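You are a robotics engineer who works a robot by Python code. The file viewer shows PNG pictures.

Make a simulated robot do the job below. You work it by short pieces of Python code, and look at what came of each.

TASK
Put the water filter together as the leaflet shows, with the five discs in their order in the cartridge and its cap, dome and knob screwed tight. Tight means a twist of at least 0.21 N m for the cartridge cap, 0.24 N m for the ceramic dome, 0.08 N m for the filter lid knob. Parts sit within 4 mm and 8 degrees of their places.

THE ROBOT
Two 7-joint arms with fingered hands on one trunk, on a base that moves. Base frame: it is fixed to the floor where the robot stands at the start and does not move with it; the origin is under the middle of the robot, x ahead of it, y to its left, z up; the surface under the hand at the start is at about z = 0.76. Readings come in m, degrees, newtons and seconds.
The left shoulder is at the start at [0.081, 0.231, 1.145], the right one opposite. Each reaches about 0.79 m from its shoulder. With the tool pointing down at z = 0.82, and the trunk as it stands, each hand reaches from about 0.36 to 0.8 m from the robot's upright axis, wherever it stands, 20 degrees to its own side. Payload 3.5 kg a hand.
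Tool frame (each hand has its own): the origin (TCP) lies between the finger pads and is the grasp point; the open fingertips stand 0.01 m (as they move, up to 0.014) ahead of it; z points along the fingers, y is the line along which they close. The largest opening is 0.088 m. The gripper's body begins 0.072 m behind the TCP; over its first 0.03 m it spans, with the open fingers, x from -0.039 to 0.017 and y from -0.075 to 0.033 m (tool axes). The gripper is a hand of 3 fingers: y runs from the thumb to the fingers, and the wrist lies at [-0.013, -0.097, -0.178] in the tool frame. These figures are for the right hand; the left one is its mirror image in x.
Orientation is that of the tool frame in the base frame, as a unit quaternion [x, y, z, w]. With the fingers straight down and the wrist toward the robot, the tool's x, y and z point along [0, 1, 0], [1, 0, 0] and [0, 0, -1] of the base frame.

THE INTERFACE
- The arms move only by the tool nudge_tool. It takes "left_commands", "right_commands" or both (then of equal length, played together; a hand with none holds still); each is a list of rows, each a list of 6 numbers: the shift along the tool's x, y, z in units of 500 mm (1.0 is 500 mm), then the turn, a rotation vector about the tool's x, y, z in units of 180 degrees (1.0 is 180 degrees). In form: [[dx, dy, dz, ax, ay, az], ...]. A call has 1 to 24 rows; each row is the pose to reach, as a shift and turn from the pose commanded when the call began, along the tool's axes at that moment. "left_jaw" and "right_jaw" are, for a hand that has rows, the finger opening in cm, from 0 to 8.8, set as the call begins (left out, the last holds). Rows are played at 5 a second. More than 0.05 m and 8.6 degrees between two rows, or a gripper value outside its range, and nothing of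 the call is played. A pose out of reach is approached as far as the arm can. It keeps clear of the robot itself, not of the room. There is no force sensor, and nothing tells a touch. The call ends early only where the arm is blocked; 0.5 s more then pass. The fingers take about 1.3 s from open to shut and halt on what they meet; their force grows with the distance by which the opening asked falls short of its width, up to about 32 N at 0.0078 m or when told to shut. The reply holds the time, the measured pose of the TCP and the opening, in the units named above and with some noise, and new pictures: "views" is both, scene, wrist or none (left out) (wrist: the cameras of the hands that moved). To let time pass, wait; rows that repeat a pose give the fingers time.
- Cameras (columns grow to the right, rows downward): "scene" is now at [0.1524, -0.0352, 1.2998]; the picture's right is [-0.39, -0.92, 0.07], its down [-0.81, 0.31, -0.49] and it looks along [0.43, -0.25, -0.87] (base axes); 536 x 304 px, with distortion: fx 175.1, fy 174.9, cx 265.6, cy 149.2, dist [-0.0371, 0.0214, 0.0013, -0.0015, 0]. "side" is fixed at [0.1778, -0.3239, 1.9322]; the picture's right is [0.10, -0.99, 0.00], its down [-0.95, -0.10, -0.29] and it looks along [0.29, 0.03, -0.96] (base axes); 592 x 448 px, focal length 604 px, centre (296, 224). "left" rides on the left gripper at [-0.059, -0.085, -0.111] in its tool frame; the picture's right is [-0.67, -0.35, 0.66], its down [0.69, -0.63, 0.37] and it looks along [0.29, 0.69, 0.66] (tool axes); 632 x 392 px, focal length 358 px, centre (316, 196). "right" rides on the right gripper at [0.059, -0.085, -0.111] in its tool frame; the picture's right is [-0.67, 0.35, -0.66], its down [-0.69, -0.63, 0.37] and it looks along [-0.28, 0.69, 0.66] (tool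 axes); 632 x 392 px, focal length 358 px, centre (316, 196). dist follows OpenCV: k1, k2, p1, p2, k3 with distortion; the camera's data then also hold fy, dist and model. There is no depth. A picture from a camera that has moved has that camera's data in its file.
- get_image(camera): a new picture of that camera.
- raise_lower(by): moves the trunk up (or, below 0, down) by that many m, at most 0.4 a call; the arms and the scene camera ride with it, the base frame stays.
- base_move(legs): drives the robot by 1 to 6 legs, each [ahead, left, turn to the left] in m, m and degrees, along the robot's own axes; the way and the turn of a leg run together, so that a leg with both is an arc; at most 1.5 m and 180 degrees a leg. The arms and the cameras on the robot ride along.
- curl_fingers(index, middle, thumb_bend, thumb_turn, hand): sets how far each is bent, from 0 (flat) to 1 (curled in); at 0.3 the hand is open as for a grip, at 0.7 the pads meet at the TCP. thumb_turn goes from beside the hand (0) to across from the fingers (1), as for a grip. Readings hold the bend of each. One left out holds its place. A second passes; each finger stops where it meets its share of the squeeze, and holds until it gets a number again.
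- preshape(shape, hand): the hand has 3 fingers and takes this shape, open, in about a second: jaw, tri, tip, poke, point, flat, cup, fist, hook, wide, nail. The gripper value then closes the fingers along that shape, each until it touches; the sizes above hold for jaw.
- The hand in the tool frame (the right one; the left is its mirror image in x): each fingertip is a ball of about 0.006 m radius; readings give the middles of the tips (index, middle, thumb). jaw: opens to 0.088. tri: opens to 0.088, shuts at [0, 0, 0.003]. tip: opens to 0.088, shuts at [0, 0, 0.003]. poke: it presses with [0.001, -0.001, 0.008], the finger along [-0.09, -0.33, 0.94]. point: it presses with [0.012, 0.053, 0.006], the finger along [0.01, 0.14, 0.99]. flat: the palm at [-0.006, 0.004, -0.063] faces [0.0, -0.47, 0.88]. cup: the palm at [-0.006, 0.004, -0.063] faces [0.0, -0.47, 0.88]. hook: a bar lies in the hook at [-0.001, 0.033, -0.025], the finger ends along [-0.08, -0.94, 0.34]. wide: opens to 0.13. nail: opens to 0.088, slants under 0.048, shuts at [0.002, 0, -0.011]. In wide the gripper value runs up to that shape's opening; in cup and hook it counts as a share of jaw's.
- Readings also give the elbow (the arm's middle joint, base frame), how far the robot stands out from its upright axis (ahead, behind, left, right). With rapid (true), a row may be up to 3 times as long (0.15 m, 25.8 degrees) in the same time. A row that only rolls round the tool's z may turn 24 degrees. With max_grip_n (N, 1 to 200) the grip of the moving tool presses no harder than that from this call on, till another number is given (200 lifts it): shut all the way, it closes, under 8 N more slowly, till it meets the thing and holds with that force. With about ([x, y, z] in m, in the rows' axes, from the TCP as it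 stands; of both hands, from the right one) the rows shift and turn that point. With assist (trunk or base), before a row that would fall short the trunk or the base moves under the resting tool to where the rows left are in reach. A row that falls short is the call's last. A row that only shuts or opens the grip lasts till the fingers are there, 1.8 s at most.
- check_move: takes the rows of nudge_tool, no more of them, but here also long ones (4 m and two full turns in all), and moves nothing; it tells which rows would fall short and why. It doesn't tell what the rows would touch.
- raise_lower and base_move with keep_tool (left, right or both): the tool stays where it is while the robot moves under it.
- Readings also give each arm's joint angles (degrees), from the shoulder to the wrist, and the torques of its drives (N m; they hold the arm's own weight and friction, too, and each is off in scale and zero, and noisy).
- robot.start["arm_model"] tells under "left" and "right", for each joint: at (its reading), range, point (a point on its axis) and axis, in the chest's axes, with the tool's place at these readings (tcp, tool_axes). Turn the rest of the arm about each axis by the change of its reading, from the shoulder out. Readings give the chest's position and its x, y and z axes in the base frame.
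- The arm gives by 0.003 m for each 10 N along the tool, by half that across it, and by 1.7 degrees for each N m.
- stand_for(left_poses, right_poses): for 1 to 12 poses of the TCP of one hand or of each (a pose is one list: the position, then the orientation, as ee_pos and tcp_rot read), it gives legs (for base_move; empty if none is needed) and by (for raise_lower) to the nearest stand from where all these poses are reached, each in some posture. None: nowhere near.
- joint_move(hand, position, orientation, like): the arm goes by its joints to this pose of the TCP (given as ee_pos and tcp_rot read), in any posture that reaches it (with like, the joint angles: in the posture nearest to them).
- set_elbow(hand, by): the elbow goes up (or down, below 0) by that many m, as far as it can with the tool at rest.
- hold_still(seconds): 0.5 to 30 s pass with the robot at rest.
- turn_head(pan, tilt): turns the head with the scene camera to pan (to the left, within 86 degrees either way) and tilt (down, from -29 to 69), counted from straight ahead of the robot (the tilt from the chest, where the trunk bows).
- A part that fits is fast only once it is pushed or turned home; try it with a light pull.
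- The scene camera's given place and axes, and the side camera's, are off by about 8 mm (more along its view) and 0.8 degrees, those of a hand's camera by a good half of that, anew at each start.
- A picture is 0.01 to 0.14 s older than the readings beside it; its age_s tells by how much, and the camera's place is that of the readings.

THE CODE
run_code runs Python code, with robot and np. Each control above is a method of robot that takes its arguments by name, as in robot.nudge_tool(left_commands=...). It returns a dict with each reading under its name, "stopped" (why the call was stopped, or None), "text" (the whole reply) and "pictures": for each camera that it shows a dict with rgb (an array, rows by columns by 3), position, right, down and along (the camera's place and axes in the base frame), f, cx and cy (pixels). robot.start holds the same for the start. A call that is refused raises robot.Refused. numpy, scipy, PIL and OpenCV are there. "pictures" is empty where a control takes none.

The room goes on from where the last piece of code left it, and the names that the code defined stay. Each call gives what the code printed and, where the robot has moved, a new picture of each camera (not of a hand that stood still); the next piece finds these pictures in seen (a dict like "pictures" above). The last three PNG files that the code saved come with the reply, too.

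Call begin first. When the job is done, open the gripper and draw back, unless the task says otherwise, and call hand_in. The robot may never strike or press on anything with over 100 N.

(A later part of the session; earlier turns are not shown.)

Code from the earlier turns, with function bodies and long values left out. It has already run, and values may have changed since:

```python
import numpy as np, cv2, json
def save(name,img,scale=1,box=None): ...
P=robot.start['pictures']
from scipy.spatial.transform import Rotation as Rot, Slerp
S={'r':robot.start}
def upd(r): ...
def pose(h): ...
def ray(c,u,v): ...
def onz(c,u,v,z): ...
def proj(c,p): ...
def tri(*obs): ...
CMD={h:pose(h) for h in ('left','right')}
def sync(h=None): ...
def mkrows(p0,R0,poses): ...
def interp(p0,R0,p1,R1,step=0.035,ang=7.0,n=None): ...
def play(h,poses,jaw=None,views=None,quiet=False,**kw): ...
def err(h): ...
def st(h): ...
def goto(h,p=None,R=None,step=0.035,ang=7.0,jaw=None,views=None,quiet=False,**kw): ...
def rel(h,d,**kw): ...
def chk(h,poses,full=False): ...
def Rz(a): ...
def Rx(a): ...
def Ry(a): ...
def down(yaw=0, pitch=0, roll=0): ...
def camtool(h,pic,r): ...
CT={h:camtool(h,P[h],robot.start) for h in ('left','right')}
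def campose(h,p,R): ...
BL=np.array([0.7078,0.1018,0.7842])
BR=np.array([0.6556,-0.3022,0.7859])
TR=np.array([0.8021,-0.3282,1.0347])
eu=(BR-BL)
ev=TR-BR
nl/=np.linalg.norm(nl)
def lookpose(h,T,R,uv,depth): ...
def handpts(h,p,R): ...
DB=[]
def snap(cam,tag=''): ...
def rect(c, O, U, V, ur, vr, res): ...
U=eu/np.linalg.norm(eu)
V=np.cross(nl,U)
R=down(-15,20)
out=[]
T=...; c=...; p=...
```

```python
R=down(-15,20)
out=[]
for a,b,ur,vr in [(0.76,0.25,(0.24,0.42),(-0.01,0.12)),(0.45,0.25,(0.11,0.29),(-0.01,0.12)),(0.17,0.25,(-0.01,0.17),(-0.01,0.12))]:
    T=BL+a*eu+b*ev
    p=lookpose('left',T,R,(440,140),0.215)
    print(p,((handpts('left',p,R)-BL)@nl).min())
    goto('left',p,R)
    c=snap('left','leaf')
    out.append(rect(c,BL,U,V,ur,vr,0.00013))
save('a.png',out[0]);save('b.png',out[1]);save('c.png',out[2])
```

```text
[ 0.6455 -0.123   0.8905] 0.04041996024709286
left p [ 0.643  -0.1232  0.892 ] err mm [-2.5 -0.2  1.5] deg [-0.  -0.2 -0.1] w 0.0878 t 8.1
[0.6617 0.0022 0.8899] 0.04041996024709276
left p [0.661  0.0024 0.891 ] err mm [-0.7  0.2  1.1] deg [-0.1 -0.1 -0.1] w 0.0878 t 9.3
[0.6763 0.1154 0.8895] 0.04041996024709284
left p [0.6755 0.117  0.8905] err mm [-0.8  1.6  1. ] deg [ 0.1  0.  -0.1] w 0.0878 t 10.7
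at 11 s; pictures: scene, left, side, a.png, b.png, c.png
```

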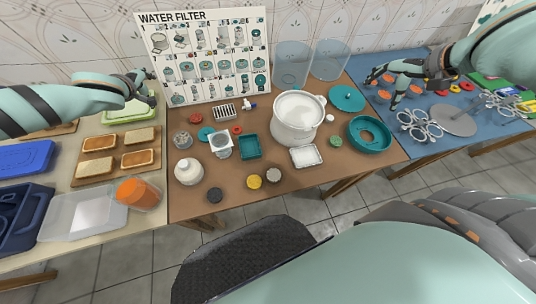

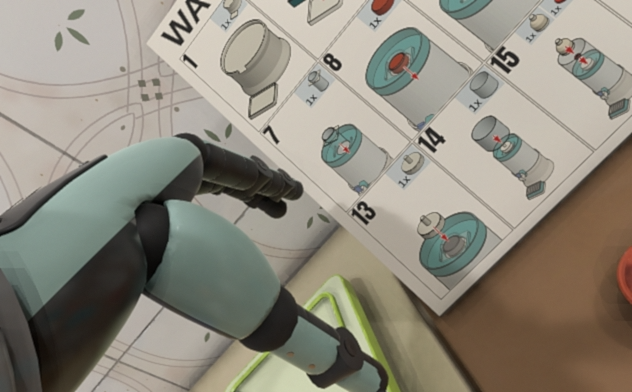

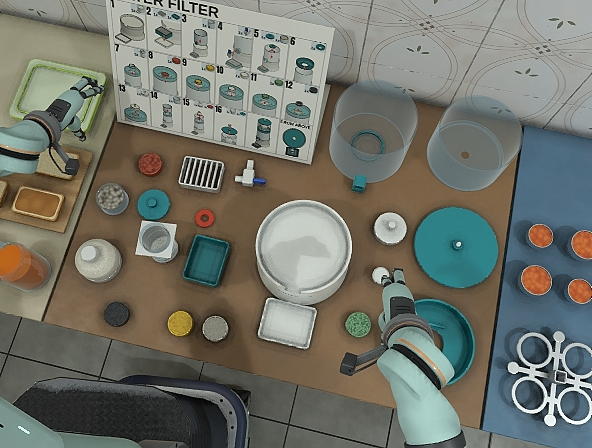

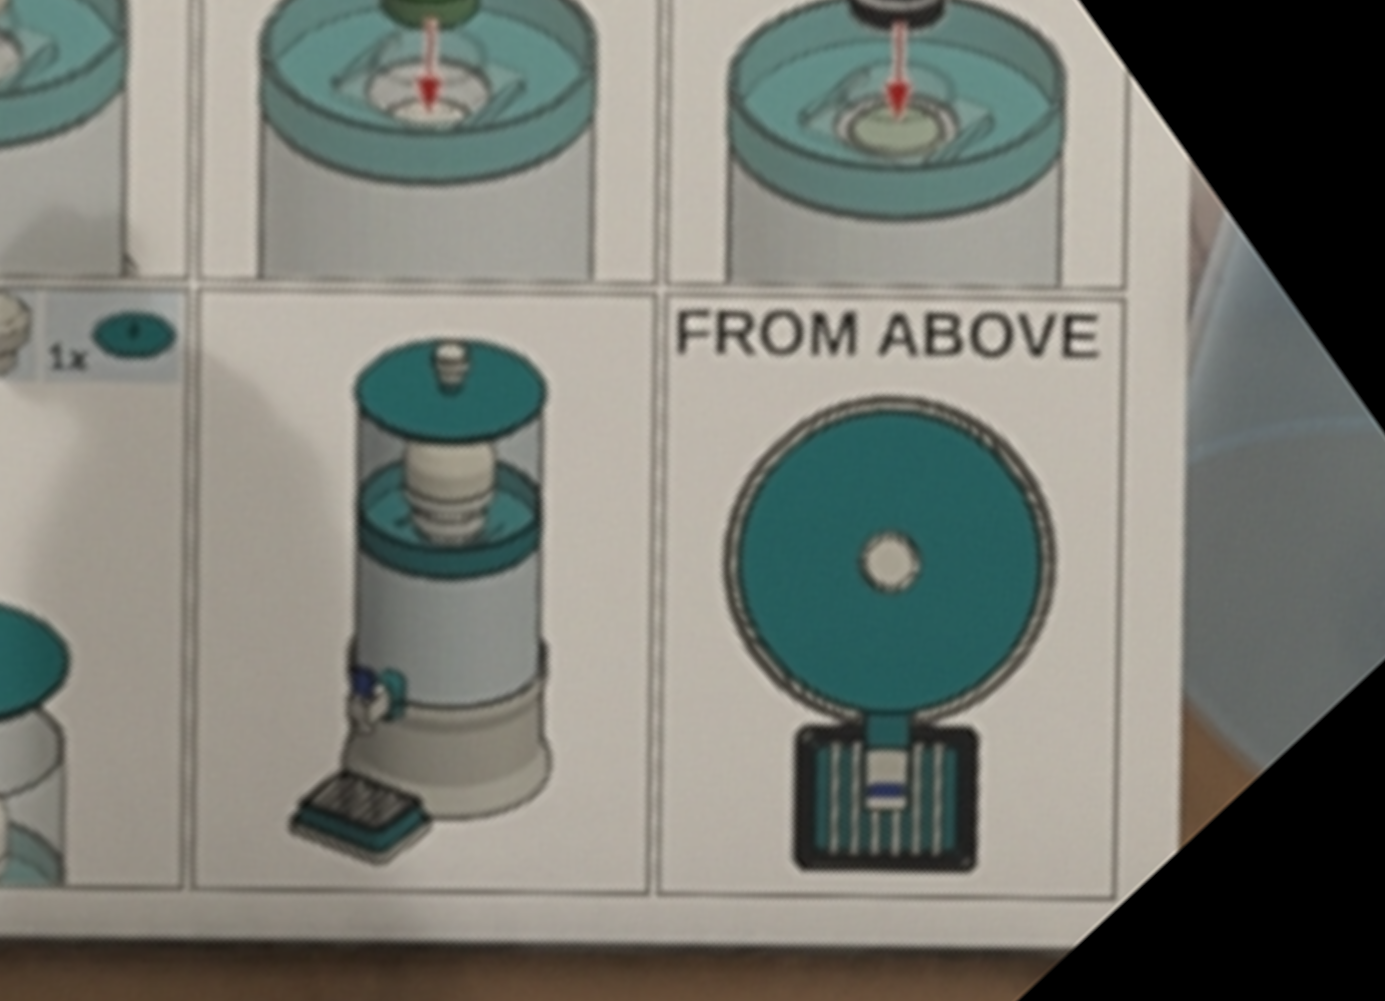

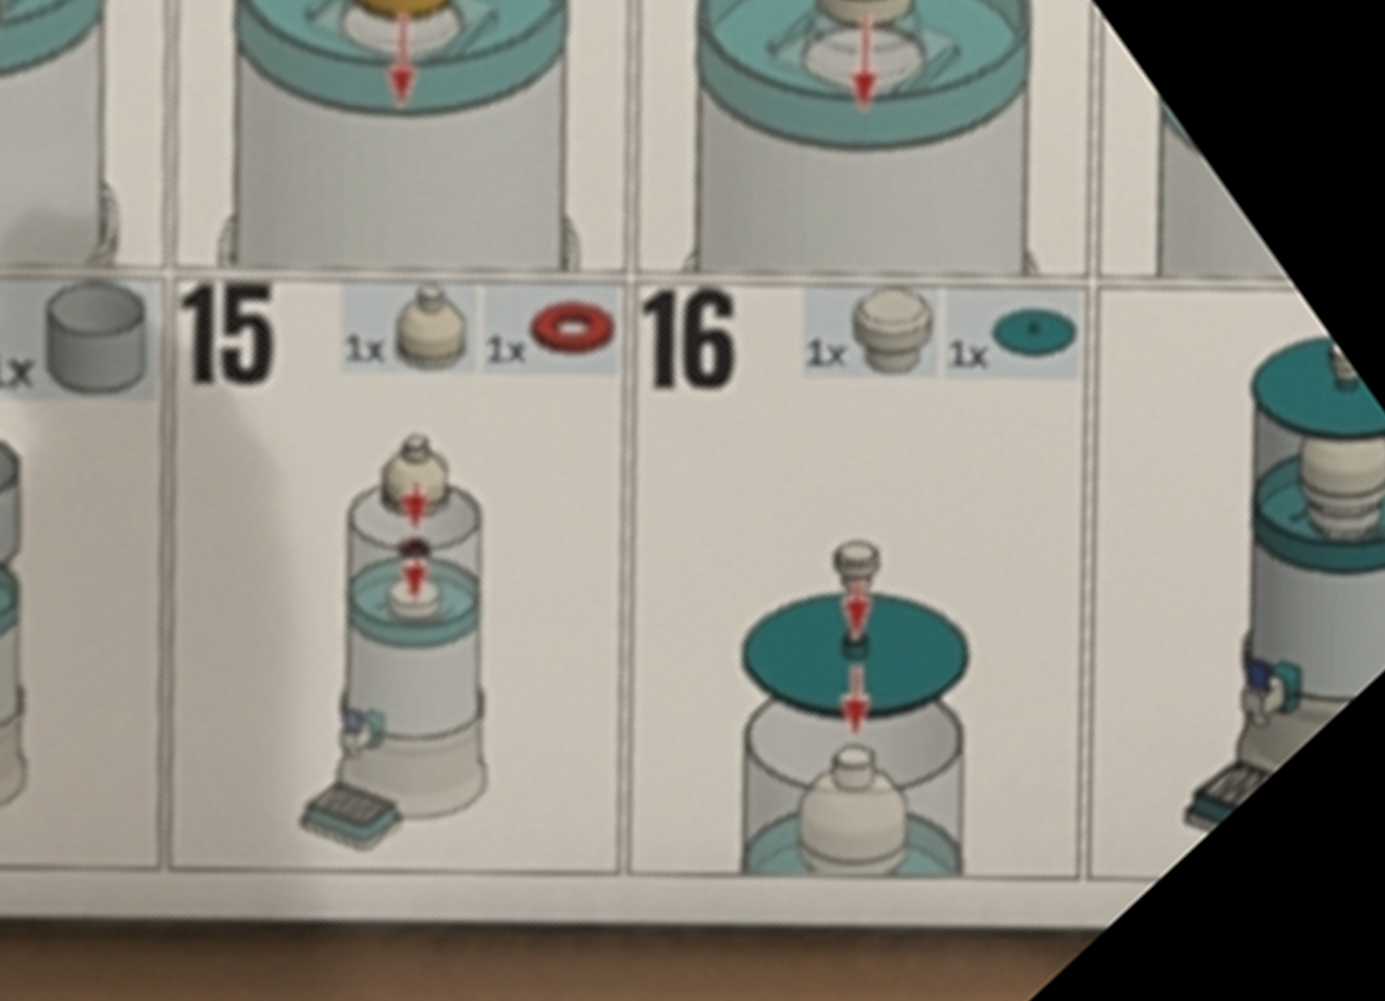

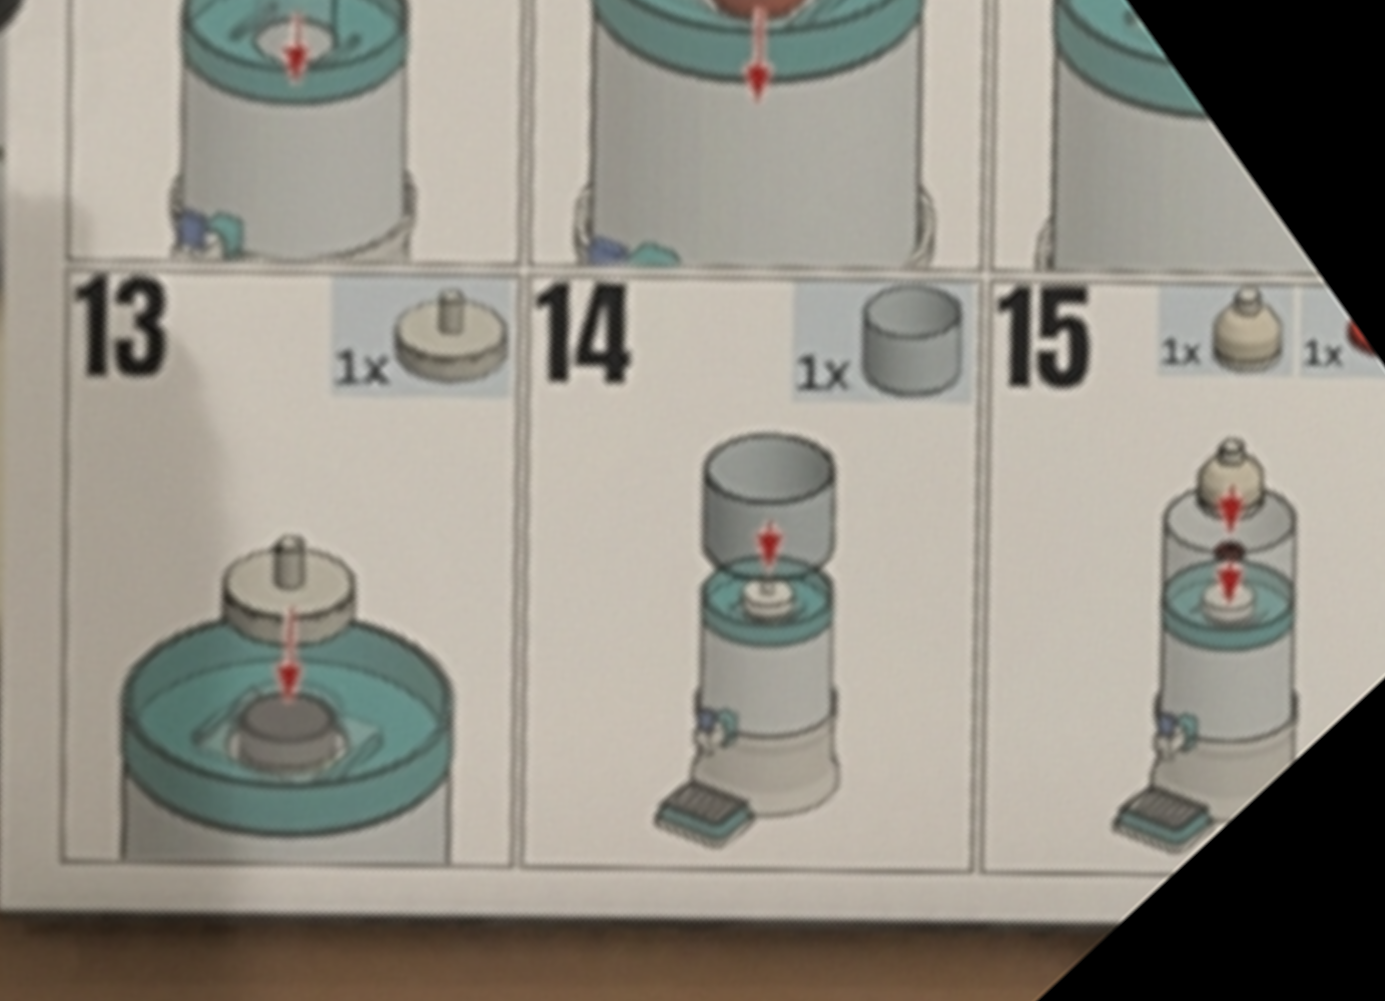

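```python
goto('left',[0.58,0.12,1.0],R)
A=[];B=[]
for i in range(12):
    r=upd(robot.hold_still(seconds=0.5));A.append(r['left_ee_pos']+list(np.degrees((Rot.from_quat(r['left_tcp_rot'])*CMD['left'][1].inv()).as_rotvec())))
    c=robot.get_image(camera='left')['pictures']['left'];B.append(list(c['position'])+list(c['along']))
A=np.array(A);B=np.array(B);print(A,A.mean(0),A.std(0));print(B,B.mean(0),B.std(0))
print(campose('left',*CMD['left']))
print(r['text'])
```

```text
left p [0.578  0.1215 1.0011] err mm [-2.   1.5  1.1] deg [0.1 0.  0.1] w 0.0878 t 12.3
[[ 0.5781  0.1212  1.0017  0.1056  0.0269 -0.0801]
 [ 0.578   0.1212  1.0017  0.1056  0.0269 -0.0801]
 [ 0.5781  0.1212  1.0016  0.1056  0.0269 -0.0801]
 [ 0.5781  0.1212  1.0016  0.1056  0.0269 -0.0801]
 [ 0.5781  0.1212  1.0016  0.1056  0.0269 -0.0801]
 [ 0.5781  0.1212  1.0016  0.1056  0.0269 -0.0801]
 [ 0.5781  0.1212  1.0016  0.1056  0.0269 -0.0801]
 [ 0.5781  0.1212  1.0016  0.1056  0.0269 -0.0801]
 [ 0.5781  0.1212  1.0016  0.1056  0.0269 -0.0801]
 [ 0.5781  0.1212  1.0016  0.1056  0.0269 -0.0801]
 [ 0.5781  0.1212  1.0016  0.1056  0.0269 -0.0801]
 [ 0.5781  0.1212  1.0016  0.1056  0.0269 -0.0801]] [ 0.5781  0.1212  1.0016  0.1056  0.0269 -0.0801] [0. 0. 0. 0. 0. 0.]
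[[ 0.4499  0.0949  1.077   0.9222  0.0466 -0.384 ]
 [ 0.4498  0.0948  1.077   0.9222  0.0466 -0.3839]
 [ 0.4498  0.0949  1.077   0.9222  0.0466 -0.384 ]
 [ 0.4499  0.0949  1.077   0.9222  0.0466 -0.384 ]
 [ 0.4498  0.0949  1.077   0.9222  0.0466 -0.384 ]
 [ 0.4498  0.0949  1.077   0.9222  0.0466 -0.384 ]
 [ 0.4498  0.0949  1.077   0.9222  0.0466 -0.384 ]
 [ 0.4498  0.0949  1.077   0.9222  0.0466 -0.384 ]
 [ 0.4498  0.0949  1.077   0.9222  0.0466 -0.384 ]
 [ 0.4498  0.0949  1.077   0.9222  0.0466 -0.384 ]
 [ 0.4498  0.0949  1.077   0.9222  0.0466 -0.384 ]
 [ 0.4499  0.0949  1.077   0.9222  0.0466 -0.384 ]] [ 0.4498  0.0949  1.077   0.9222  0.0466 -0.384 ] [0. 0. 0. 0. 0. 0.]
{'position': array([0.4523, 0.0933, 1.0758]), 'right': array([-0.2745, -0.6194, -0.7356]), 'down': array([-0.2733,  0.7837, -0.5578]), 'along': array([ 0.922 ,  0.0479, -0.3844]), 'f': 358.5, 'cx': 316.0, 'cy': 196.0}
time_s: 18.4
left_ee_pos: [0.5781, 0.1212, 1.0016]
left_tcp_rot: [0.782, 0.599, 0.106, 0.137]
left_grip_width: 0.0878
left_shape: jaw
left_bend: [0.3, 0.3, 0.3, 0.97]
left_fingertips: [[-0.005, 0.0487, 0.0016], [0.009, 0.0493, 0.0025], [-0.0003, -0.0498, 0.0011]]
left_joint angles: [98.8, 67.6, -84.8, 117.9, 57.0, -63.9, 97.8]
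left_joint torques: [11.49, 0.7, 6.27, -1.07, -0.18, 0.0, 0.3]
left_elbow: [0.3081, 0.4273, 1.1943]
right_ee_pos: [0.3364, -0.4477, 1.0011]
right_tcp_rot: [0.707, 0.707, 0.0, -0.001]
right_grip_width: 0.0876
right_shape: jaw
right_bend: [0.3, 0.3, 0.3, 0.97]
right_fingertips: [[0.0058, 0.0485, 0.0023], [-0.0095, 0.0502, 0.0029], [-0.0008, -0.0495, 0.0007]]
right_joint angles: [-51.1, 78.4, 68.9, 130.7, 106.7, -73.8, 42.4]
right_joint torques: [-0.03, 4.69, 5.14, -1.13, 0.0, 0.3, 0.11]
right_elbow: [-0.0407, -0.5263, 1.142]
trunk travel left (down, up): [-0.2, 0.255]
robot x, y, heading: [-0.0008, -0.0004, 0.1]
stands out: [0.638, 0.23, 0.496, 0.592]
chest position: [0.0248, -0.0014, 1.1199]
chest axes: [[0.9845, 0.0002, -0.1755], [0.0, 1.0, 0.0009], [0.1755, -0.0009, 0.9845]]
head pan, tilt: [-23.6, 51.2]
at 18 s; pictures: scene, left, side
```

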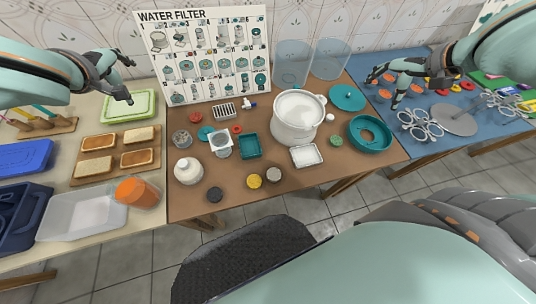

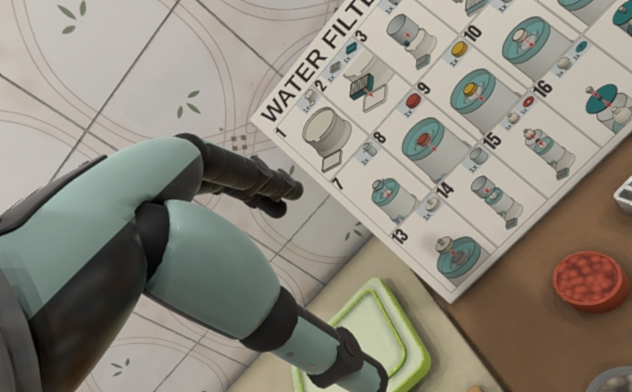

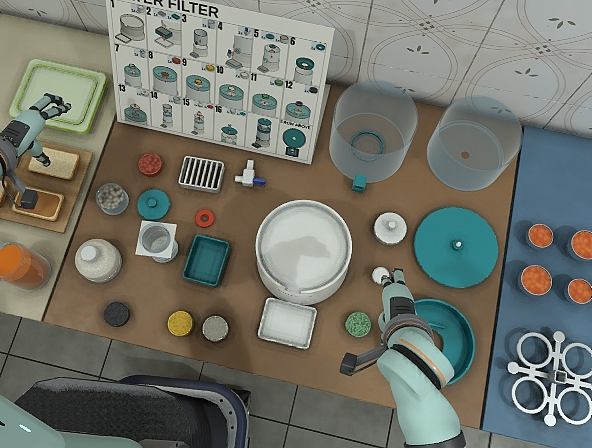

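```python
T=np.array([0.69,-0.1,0.84])
views_L=[(-15,20,0),(-50,15,0),(-40,-10,10),(-10,-15,0),(20,0,0),(25,20,-20),(-10,10,-30),(-20,10,25),(-70,0,-10)]
PL=[]
for y,pi,ro in views_L:
    R=down(y,pi,ro);p=lookpose('left',T,R,(440,170),0.36)
    hp=handpts('left',p,R)
    print((y,pi,ro),p,((hp-BL)@nl).min().round(3),hp[:,2].min().round(3))
    PL.append((p,R))
    r=robot.check_move(left_commands=mkrows(*CMD['left'],[(p,R)]));print('   ',r['text'].split('\n')[0])
```

```text
(-15, 20, 0) [0.5128 0.007  0.9796] 0.214 0.952
    every row is in reach
(-50, 15, 0) [0.6146 0.0794 0.9964] 0.153 0.973
    every row is in reach
(-40, -10, 10) [ 0.6267 -0.0181  1.0671] 0.152 1.049
    every row is in reach
(-10, -15, 0) [ 0.6185 -0.029   1.0684] 0.151 1.045
    every row is in reach
(20, 0, 0) [ 0.5396 -0.0935  1.0392] 0.205 1.03
    every row is in reach
(25, 20, -20) [ 0.468  -0.0687  0.9498] 0.234 0.922
    every row is in reach
(-10, 10, -30) [0.5565 0.0752 0.9574] 0.167 0.94
    every row is in reach
(-20, 10, 25) [ 0.5169 -0.0711  1.0175] 0.216 1.0
    every row is in reach
(-70, 0, -10) [0.7281 0.0619 1.0262] 0.077 1.017
    left hand would fall short: row 1 (row 1: the arm is stretched; short by 0.034 m and 13.0 degrees; no clear posture reaches the last pose from here; it does with the base 0.1 m ahead and 0.0 to the left and the trunk moved by -0.15; with assist the robot looks for a place from which the rows are in reach)
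at 18 s; pictures: scene, side
```

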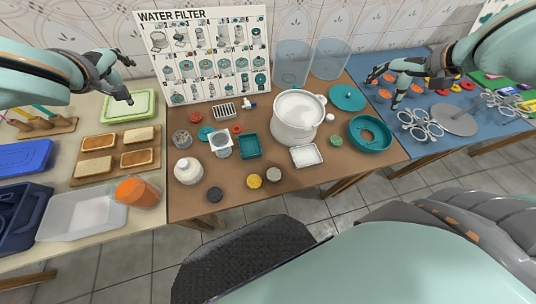

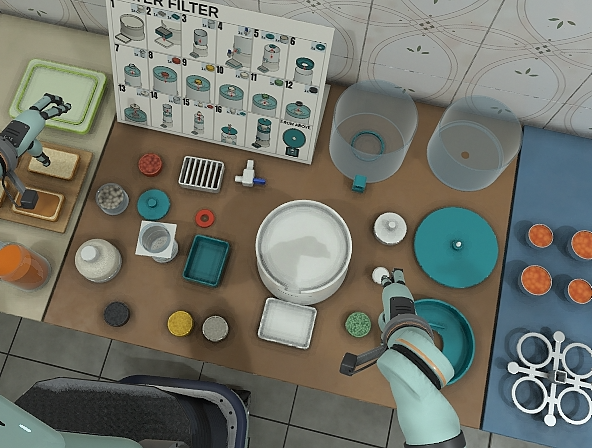

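```python
def settle(s=0.5):
    return upd(robot.hold_still(seconds=s))
ims=[]
for i,(p,R) in enumerate(PL[:8]):
    p=p.copy(); p[2]=max(p[2],0.985)
    r=goto('left',p,R)
    if r['stopped']: break
    settle();c=snap('left','calL');ims.append(c['rgb'])
def grid(ims,n=2):
    while len(ims)%n: ims=ims+[np.zeros_like(ims[0])]
    return np.vstack([np.hstack(ims[i:i+n]) for i in range(0,len(ims),n)])
save('a.png',grid(ims,2))
```

```text
left p [0.5119 0.0071 0.9865] err mm [-0.9  0.1  1.5] deg [0.1 0.  0.1] w 0.0878 t 19.7
left p [0.6147 0.0803 0.9979] err mm [0.1 0.9 1.5] deg [-0.3 -0.  -0.2] w 0.0878 t 21.8
left p [ 0.6261 -0.0185  1.0687] err mm [-0.6 -0.4  1.6] deg [ 0.   0.4 -0. ] w 0.0878 t 23.7
left p [ 0.6176 -0.0279  1.0701] err mm [-0.9  1.1  1.7] deg [-0.2  0.   0.1] w 0.0878 t 25.7
left p [ 0.5407 -0.0911  1.04  ] err mm [1.1 2.4 0.8] deg [-0.2  0.1  0. ] w 0.0878 t 27.8
left p [ 0.4838 -0.0721  0.9987] err mm [15.8 -3.4 13.7] deg [ 2.4  5.4 -0.1] w 0.0878 t 29.8
left p [0.5703 0.0692 0.9962] err mm [13.8 -6.  11.2] deg [ 2.5  5.2 -0.3] w 0.0878 t 32.0
left p [ 0.5338 -0.0754  1.0245] err mm [16.9 -4.3  7. ] deg [ 2.2  5.5 -0.4] w 0.0878 t 34.8
at 35 s; pictures: scene, left, side, a.png
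```

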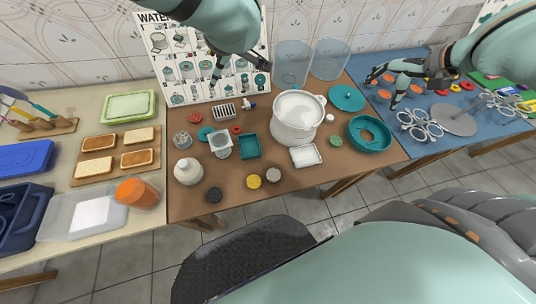

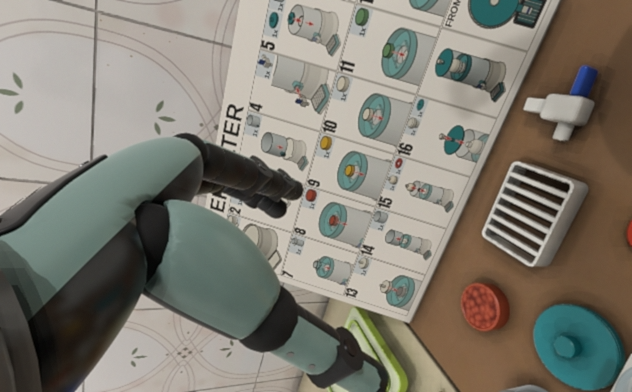

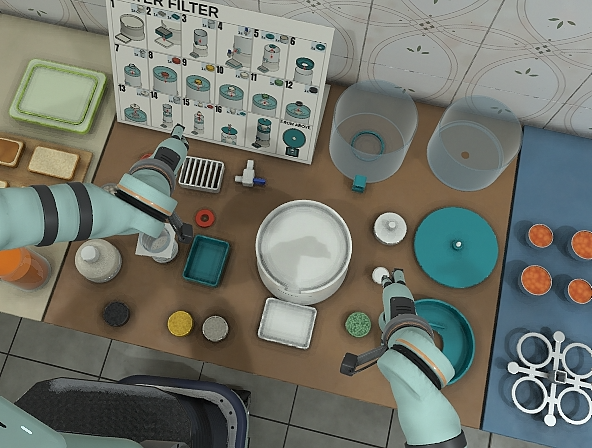

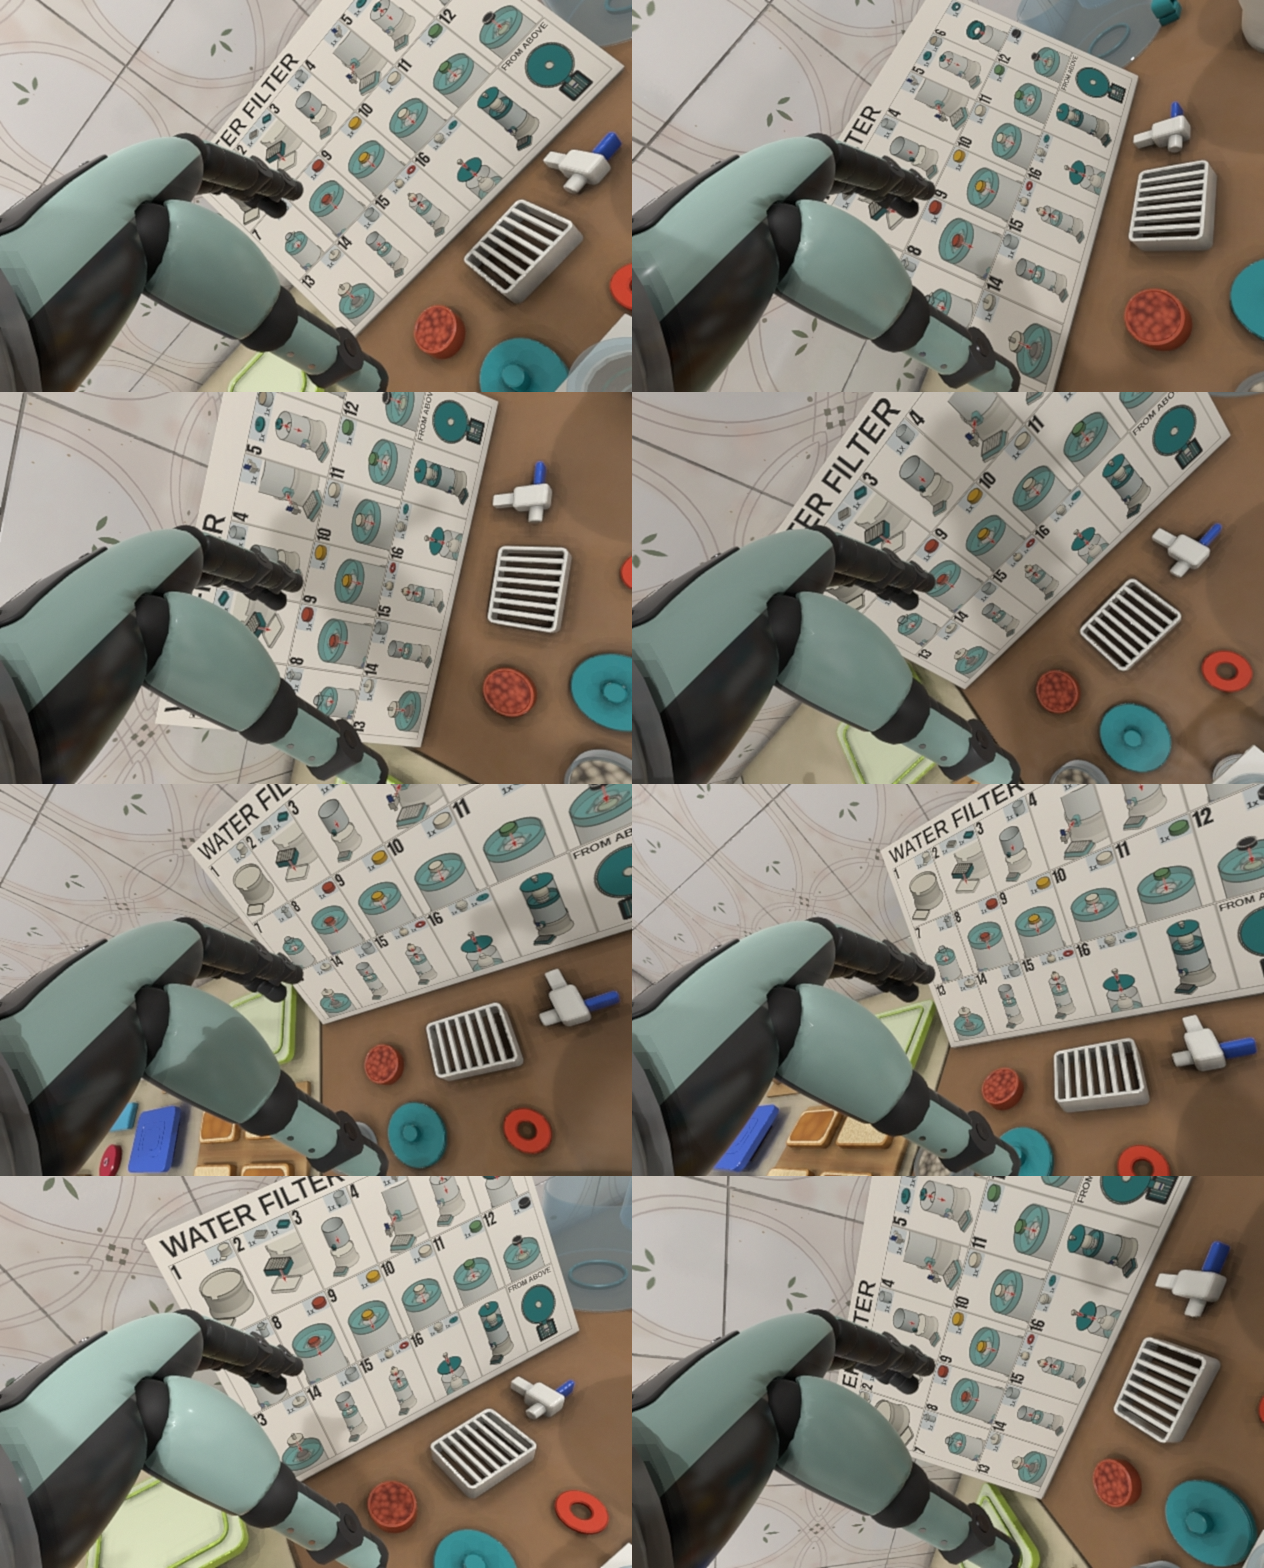

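```python
KNOWN=('time_s','left_','right_','trunk travel','robot x','stands out','chest ','head pan')
def extra(r):
    return [l for l in r['text'].split('\n') if not l.startswith(KNOWN)]
def play(h,poses,jaw=None,views=None,quiet=False,**kw):
    r=None
    for i in range(0,len(poses),24):
        ch=poses[i:i+24]; p0,R0=CMD[h]
        a={h+'_commands':mkrows(p0,R0,ch)}
        if jaw is not None and i==0: a[h+'_jaw']=jaw
        if views and i+24>=len(poses): a['views']=views
        a.update(kw)
        r=upd(robot.nudge_tool(**a))
        CMD[h]=ch[-1]
        ex=extra(r); r['bad']=False
        if ex: print('NOTE',ex)
        if r['stopped'] or any('short' in l for l in ex):
            print('STOPPED',r['stopped']); sync(h); r['bad']=True; return r
    return r
sync('left')
goto('left',[0.48,0.2,1.05],down(-15,0))
T=np.array([0.67,-0.2,0.85])
views_R=[(40,10,0),(15,20,0),(60,-5,-10),(30,-15,0),(0,0,0),(10,10,25),(30,10,-25),(-15,5,0)]
PR=[]
for y,pi,ro in views_R:
    R=down(y,pi,ro);p=lookpose('right',T,R,(192,170),0.38)
    p[2]=max(p[2],1.0)
    hp=handpts('right',p,R)
    print((y,pi,ro),p,((hp-BL)@nl).min().round(3),hp[:,2].min().round(3))
    PR.append((p,R))
    r=robot.check_move(right_commands=mkrows(*CMD['right'],[(p,R)]));print('   ',r['text'].split('\n')[0])
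```

```text
NOTE ["left joints allow a turn about the tool's z of: [90.0, -110.0]"]
left p [0.4793 0.1994 1.0507] err mm [-0.7 -0.6  0.7] deg [ 0.1  0.1 -0.1] w 0.0878 t 37.6
(40, 10, 0) [ 0.5656 -0.3628  1.036 ] 0.166 1.017
    every row is in reach
(15, 20, 0) [ 0.4781 -0.3111  1.0011] 0.222 0.973
    every row is in reach
(60, -5, -10) [ 0.622  -0.3219  1.0842] 0.153 1.07
    every row is in reach
(30, -15, 0) [ 0.622  -0.2943  1.0966] 0.142 1.073
    every row is in reach
(0, 0, 0) [ 0.5205 -0.2576  1.0653] 0.211 1.056
    every row is in reach
(10, 10, 25) [ 0.5207 -0.3717  1.    ] 0.172 0.982
    every row is in reach
(30, 10, -25) [ 0.4901 -0.2591  1.0402] 0.236 1.022
    every row is in reach
(-15, 5, 0) [ 0.4931 -0.2123  1.0514] 0.234 1.037
    every row is in reach
at 38 s; pictures: scene, left, side
```

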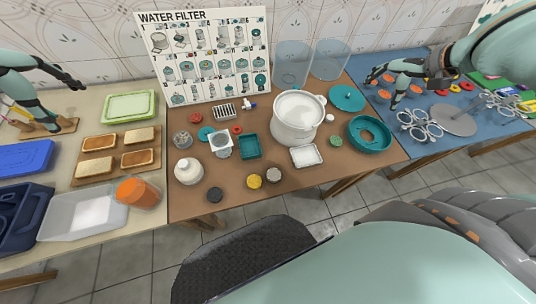

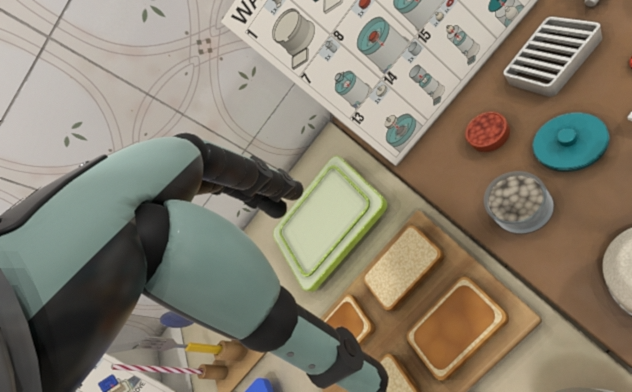

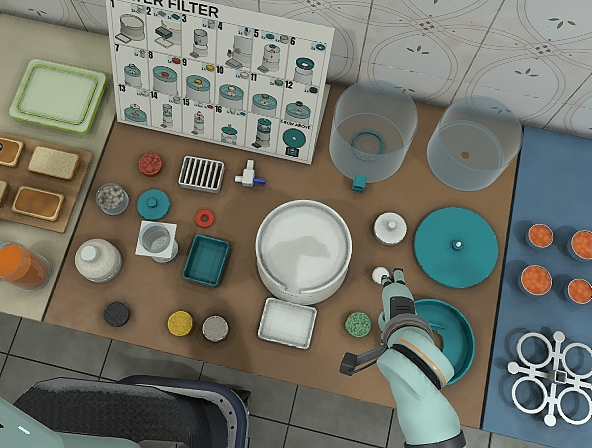

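```python
KNOWN=KNOWN+('left joints allow','right joints allow')
ims=[]
for i,(p,R) in enumerate(PR):
    r=goto('right',p,R)
    settle();c=snap('right','calR');ims.append(c['rgb'])
save('a.png',grid(ims,2))
```

```text
right p [ 0.5655 -0.3639  1.0391] err mm [-0.1 -1.1  3.1] deg [ 0.2 -0.1 -0. ] w 0.0877 t 40.4
right p [ 0.4766 -0.3092  1.0049] err mm [-1.5  1.9  3.8] deg [-0.2 -0.2  0.2] w 0.0877 t 42.9
right p [ 0.62   -0.3209  1.0894] err mm [-2.   1.   5.2] deg [-0.1 -0.  -0. ] w 0.0877 t 46.4
right p [ 0.6216 -0.2935  1.1   ] err mm [-0.4  0.8  3.4] deg [ 0.1 -0.1 -0.2] w 0.0877 t 48.4
right p [ 0.5202 -0.2563  1.0679] err mm [-0.3  1.3  2.6] deg [-0.1 -0.1  0. ] w 0.0877 t 50.3
right p [ 0.52   -0.3706  1.0028] err mm [-0.7  1.1  2.8] deg [-0.  -0.  -0.2] w 0.0877 t 52.3
right p [ 0.4892 -0.2591  1.0448] err mm [-0.9  0.   4.6] deg [-0.2 -0.1 -0.1] w 0.0877 t 54.9
right p [ 0.4923 -0.2117  1.0549] err mm [-0.8  0.6  3.5] deg [-0.  -0.1  0.1] w 0.0877 t 57.3
at 58 s; pictures: scene, right, side, a.png
```

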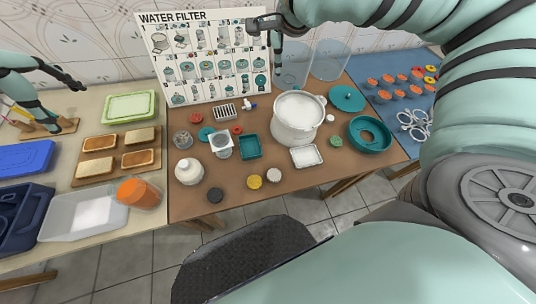

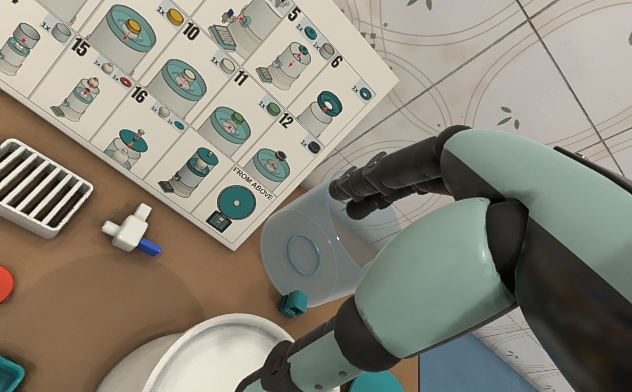

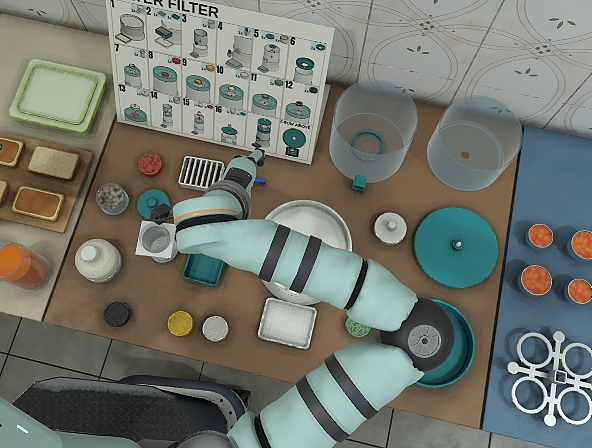

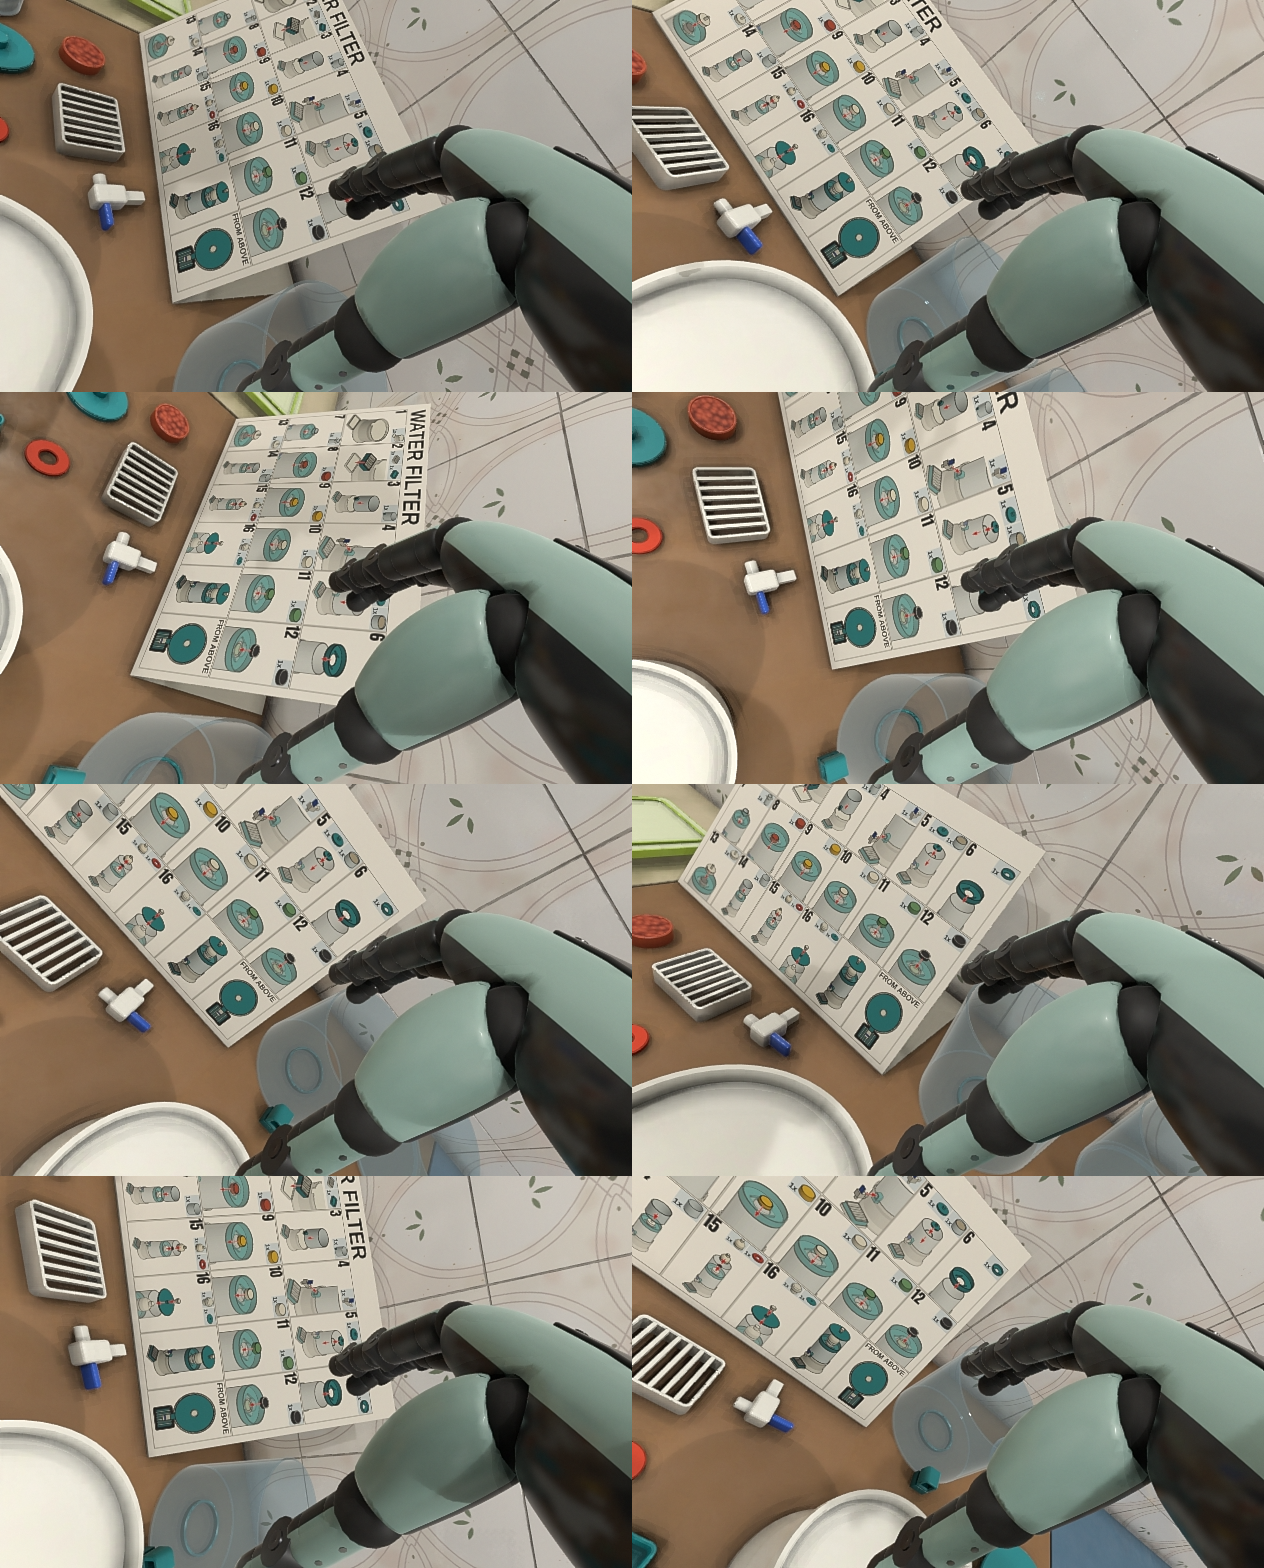

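```python
from scipy.optimize import least_squares
sd=snap('side','cal0'); sd0=dict(P['side']); sd0['cam']='side'
cal=[c for c in DB if c['tag'] in('calL','calR','leaf')]+[sd]
res=0.0005;ur=(0,0.405);vr=(0,0.285)
sift=cv2.SIFT_create(nfeatures=2500,contrastThreshold=0.02)
def handmask(cam):
    m=np.full((392,632),255,np.uint8)
    if cam=='left': cv2.fillPoly(m,[np.array([[0,200],[100,140],[200,122],[312,180],[300,230],[275,230],[300,290],[400,360],[400,392],[0,392]])],0)
    if cam=='right': cv2.fillPoly(m,[np.array([[632,165],[550,135],[455,115],[320,180],[335,230],[360,230],[335,300],[225,375],[225,392],[632,392]])],0)
    return m
F=[]
for c in cal:
    im=rect(c,BL,U,V,ur,vr,res)
    c2=dict(c);c2['rgb']=handmask(c['cam']) if c['cam']!='side' else np.full(c['rgb'].shape[:2],255,np.uint8)
    m=cv2.erode((rect(c2,BL,U,V,ur,vr,res)>250).astype(np.uint8),np.ones((15,15),np.uint8))
    g=cv2.cvtColor(im,cv2.COLOR_RGB2GRAY)
    k,d=sift.detectAndCompute(g,m)
    xy=np.array([x.pt for x in k])
    p3=BL+np.outer(ur[0]+xy[:,0]*res,U)+np.outer(vr[1]-xy[:,1]*res,V)
    F.append((xy,d,proj(c,p3)))
bf=cv2.BFMatcher();PAIRS=[]
for i in range(len(cal)):
    for j in range(i):
        ms=[a for a,b in bf.knnMatch(F[i][1],F[j][1],k=2) if a.distance<0.75*b.distance]
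        ms=[a for a in ms if np.linalg.norm(F[i][0][a.queryIdx]-F[j][0][a.trainIdx])<70]
        if len(ms)<15: continue
        a=np.array([m.queryIdx for m in ms]);b=np.array([m.trainIdx for m in ms])
        H,inl=cv2.findHomography(F[i][0][a],F[j][0][b],cv2.RANSAC,1.5)
        inl=inl[:,0]>0
        if inl.sum()<12: continue
        a=a[inl][:60];b=b[inl][:60]
        PAIRS.append((i,j,F[i][2][a],F[j][2][b]))
print(len(PAIRS))
def cmat(c): return np.stack([c['right'],c['down'],c['along']],1)
def corr(c,x):
    M=cmat(c);u,s,vt=np.linalg.svd(M);M=u@vt
    d=dict(c);d['position']=np.array(c['position'])+M@x[:3];M=M@Rot.from_rotvec(x[3:6]).as_matrix()
    d['right'],d['down'],d['along']=M.T
    return d
def hit(c,uv,O,n):
    d=np.c_[(uv[:,0]-c['cx'])/c['f'],(uv[:,1]-c['cy'])/c['f'],np.ones(len(uv))]@cmat(c).T
    return c['position']+d*(((O-c['position'])@n)/(d@n))[:,None]
IDX={'left':0,'right':6,'side':12}
def resid(x,per=False):
    n=nl+x[18]*U+x[19]*V;n/=np.linalg.norm(n);O=BL+nl*x[20]
    cs=[corr(c,x[IDX[c['cam']]:IDX[c['cam']]+6]+(x[21+6*k:27+6*k] if per else 0)) for k,c in enumerate(cal)]
    out=[]
    for i,j,a,b in PAIRS:
        e=hit(cs[i],a,O,n)-hit(cs[j],b,O,n); out.append(np.c_[e@U,e@V].ravel()*1000)
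    out.append(x[:18]/np.array([.005]*3+[.008]*3+[.005]*3+[.008]*3+[.01]*3+[.014]*3)*0.5)
    if per: out.append((x[21:].reshape(-1,6)/np.array([.0007]*3+[.001]*3)).ravel()*1.5)
    return np.concatenate(out)
print(np.std(resid(np.zeros(21))))
s=least_squares(resid,np.zeros(21),x_scale=0.01,loss='soft_l1');print(np.std(s.fun),s.x.reshape(-1,3))
s2=least_squares(resid,np.r_[s.x,np.zeros(6*len(cal))],x_scale=0.01,loss='soft_l1',args=(True,),max_nfev=10);print(np.std(s2.fun),s2.x[:21].reshape(-1,3));print(s2.x[21:].reshape(-1,6)*1000)
```

```text
246
11.87460981371737
0.8440270837199392 [[ 0.002  -0.0043 -0.0093]
 [-0.0026  0.004  -0.0029]
 [-0.0021 -0.0019  0.0034]
 [ 0.0046  0.0001  0.0016]
 [-0.006  -0.001   0.0009]
 [ 0.0008  0.0089  0.0043]
 [-0.0042 -0.0142 -0.0205]]
0.25986365308459175 [[ 0.0042 -0.0034 -0.0075]
 [ 0.0003  0.0009 -0.0043]
 [-0.0028 -0.0014  0.0061]
 [ 0.0065 -0.0002  0.0011]
 [-0.0063 -0.0007  0.0079]
 [ 0.002   0.0089  0.0036]
 [-0.0035 -0.0146 -0.0204]]
[[ 0.7861 -0.4753  0.082   0.093   0.1904 -0.4501]
 [ 0.4386  0.1859 -0.7507  0.0809  0.4551 -0.4358]
 [-0.3137  0.7563  1.1424 -0.0719 -0.3349 -0.2227]
 [-1.1521 -0.1866  1.1522  0.2829 -0.1916  0.0439]
 [-0.9679  0.3611 -1.4161  0.1165 -0.4185  1.1542]
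 [-0.0947 -1.0388 -1.3273  0.2931  0.3783 -0.3305]
 [ 0.481   0.3276  1.4258  0.0844  0.0763  0.894 ]
 [-0.0619 -0.3291  0.8552  0.0163 -1.1285 -0.0915]
 [ 0.5119 -0.1669 -0.2202 -0.0394  0.2217 -0.8499]
 [-0.2931 -0.2237 -1.3114 -0.4186  0.0214  0.3433]
 [ 0.0313 -0.3752  0.5672  0.9026 -0.2872  0.322 ]
 [ 0.4501  0.9925 -0.1528 -0.6837 -0.175   0.0211]
 [-0.2905  0.2041 -0.0926 -0.2073  0.5249  1.2072]
 [ 0.0096  0.0891 -0.0465 -0.3567  0.2507 -0.7626]
 [ 0.3893  0.5089  0.3523 -1.0189 -0.1717 -0.7705]
 [ 0.7258  0.2373  0.4024 -0.2523  0.0847  0.0899]
 [-0.1214 -0.4818  0.0696  0.112   0.2599  1.0515]
 [-0.2143  0.4943  0.0994 -0.2065  0.4291 -0.19  ]
 [ 0.0625  0.2455 -0.1927  0.013   0.2411 -1.1592]
 [-0.8366 -0.0966 -0.5415  0.11   -0.0348  0.3914]
 [-0.1203 -0.5611  0.2722  0.5629 -0.9099  0.2335]
 [ 0.0799 -0.4567 -1.4348  0.3946 -0.1827  0.0568]
 [-0.0033 -0.0004  0.0038  0.0011  0.0048  0.002 ]]
at 58 s; pictures: none, as the robot has not moved
```

```python
for c in cal[:-1]:
    h=c['cam'];p,R=c['meas'];pc,Rc=c['cmd']
    print(h,c['tag'],(R.inv().apply(c['position']-p)*1000).round(1),(Rc.inv().apply(c['position']-pc)*1000).round(1),((p-pc)*1000).round(1))
X0=s2.x[:18].copy()
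XC={'left':X0[0:6],'right':X0[6:12],'side':X0[12:18]}
def cc(c): return corr(c,XC[c['cam']]) if c['cam'] in XC else c
outs=[]
for h,c in (('left',cal[10]),('right',cal[18])):
    p,R=c['meas'];tips=p+R.apply(S['r'][h+'_fingertips'])
    im=cv2.resize(c['rgb'],None,fx=6,fy=6,interpolation=cv2.INTER_CUBIC)
    for cam,col in ((c,(255,0,0)),(cc(c),(0,255,0))):
        for t in tips:
            uv=proj(cam,t);d=(t-cam['position'])@cam['along']
            cv2.circle(im,tuple(((uv+0.5)*6).astype(int)),int(0.006/d*358.5*6),col,1)
    outs.append(im[150*6:240*6,(240 if h=='left' else 300)*6:(330 if h=='left' else 390)*6])
save('a.png',np.hstack(outs))
```

```text
left leaf [ -57.9  -83.9 -111. ] [ -57.7  -82.8 -111.5] [ 1.1 -0.4  0.9]
left leaf [ -56.9  -83.8 -111. ] [ -58.9  -84.7 -109.7] [-0.9 -1.6 -1.6]
left leaf [ -58.9  -85.  -110.7] [ -59.7  -86.5 -113. ] [-2.3 -0.2  1.6]
left leaf [ -59.4  -84.8 -110.2] [ -60.1  -87.  -112.1] [-2.5 -0.2  1.5]
left leaf [ -59.8  -84.4 -107.9] [ -59.6  -85.  -109. ] [-0.7  0.2  1.1]
left leaf [ -58.5  -82.8 -109.7] [ -57.   -83.5 -111.1] [-0.8  1.6  1. ]
left calL [ -59.2  -84.6 -112.7] [ -59.7  -84.5 -113.4] [-0.3 -0.5  0.7]
left calL [ -57.8  -85.1 -110.7] [ -57.   -85.3 -112.1] [0.2 0.7 1.4]
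left calL [ -56.8  -84.9 -111.8] [ -56.6  -84.8 -113.2] [-0.1 -0.3  1.1]
left calL [ -57.7  -83.7 -109.2] [ -56.8  -85.1 -110.7] [-0.9  0.8  1.6]
left calL [ -57.5  -84.2 -110.9] [ -57.8  -83.7 -112.8] [ 0.3 -0.2  1.7]
left calL [ -58.8  -83.8 -111.5] [ -79.2  -59.4 -118. ] [15.3 -3.9 14.1]
left calL [ -58.3  -83.  -110.3] [ -71.4  -54.7 -120.9] [13.3 -5.9 10.8]
left calL [ -59.2  -84.7 -110. ] [ -52.4  -57.9 -121.4] [17.4 -5.4  8.2]
right calR [  61.1  -84.3 -111.6] [  59.8  -84.7 -114.5] [ 0.2 -1.1  2.9]
right calR [  59.9  -85.9 -111.3] [  62.3  -85.7 -114.7] [-1.2  2.2  3.9]
right calR [  57.9  -86.3 -111.6] [  60.2  -85.4 -116.5] [-2.3  2.5  4.1]
right calR [  59.5  -84.4 -112.3] [  61.5  -86.  -115.9] [-1.   1.8  4.2]
right calR [  59.2  -85.2 -112.5] [  60.   -85.7 -115.2] [-0.5  0.9  2.7]
right calR [  58.2  -83.8 -111.1] [  60.3  -83.5 -113.5] [-0.6  0.7  2.9]
right calR [  60.   -84.2 -111. ] [  58.5  -84.4 -115. ] [-0.9 -0.3  4.3]
right calR [  59.   -84.7 -109.9] [  59.2  -85.5 -113.5] [-0.7  0.6  3.6]
at 58 s; pictures: a.png
```

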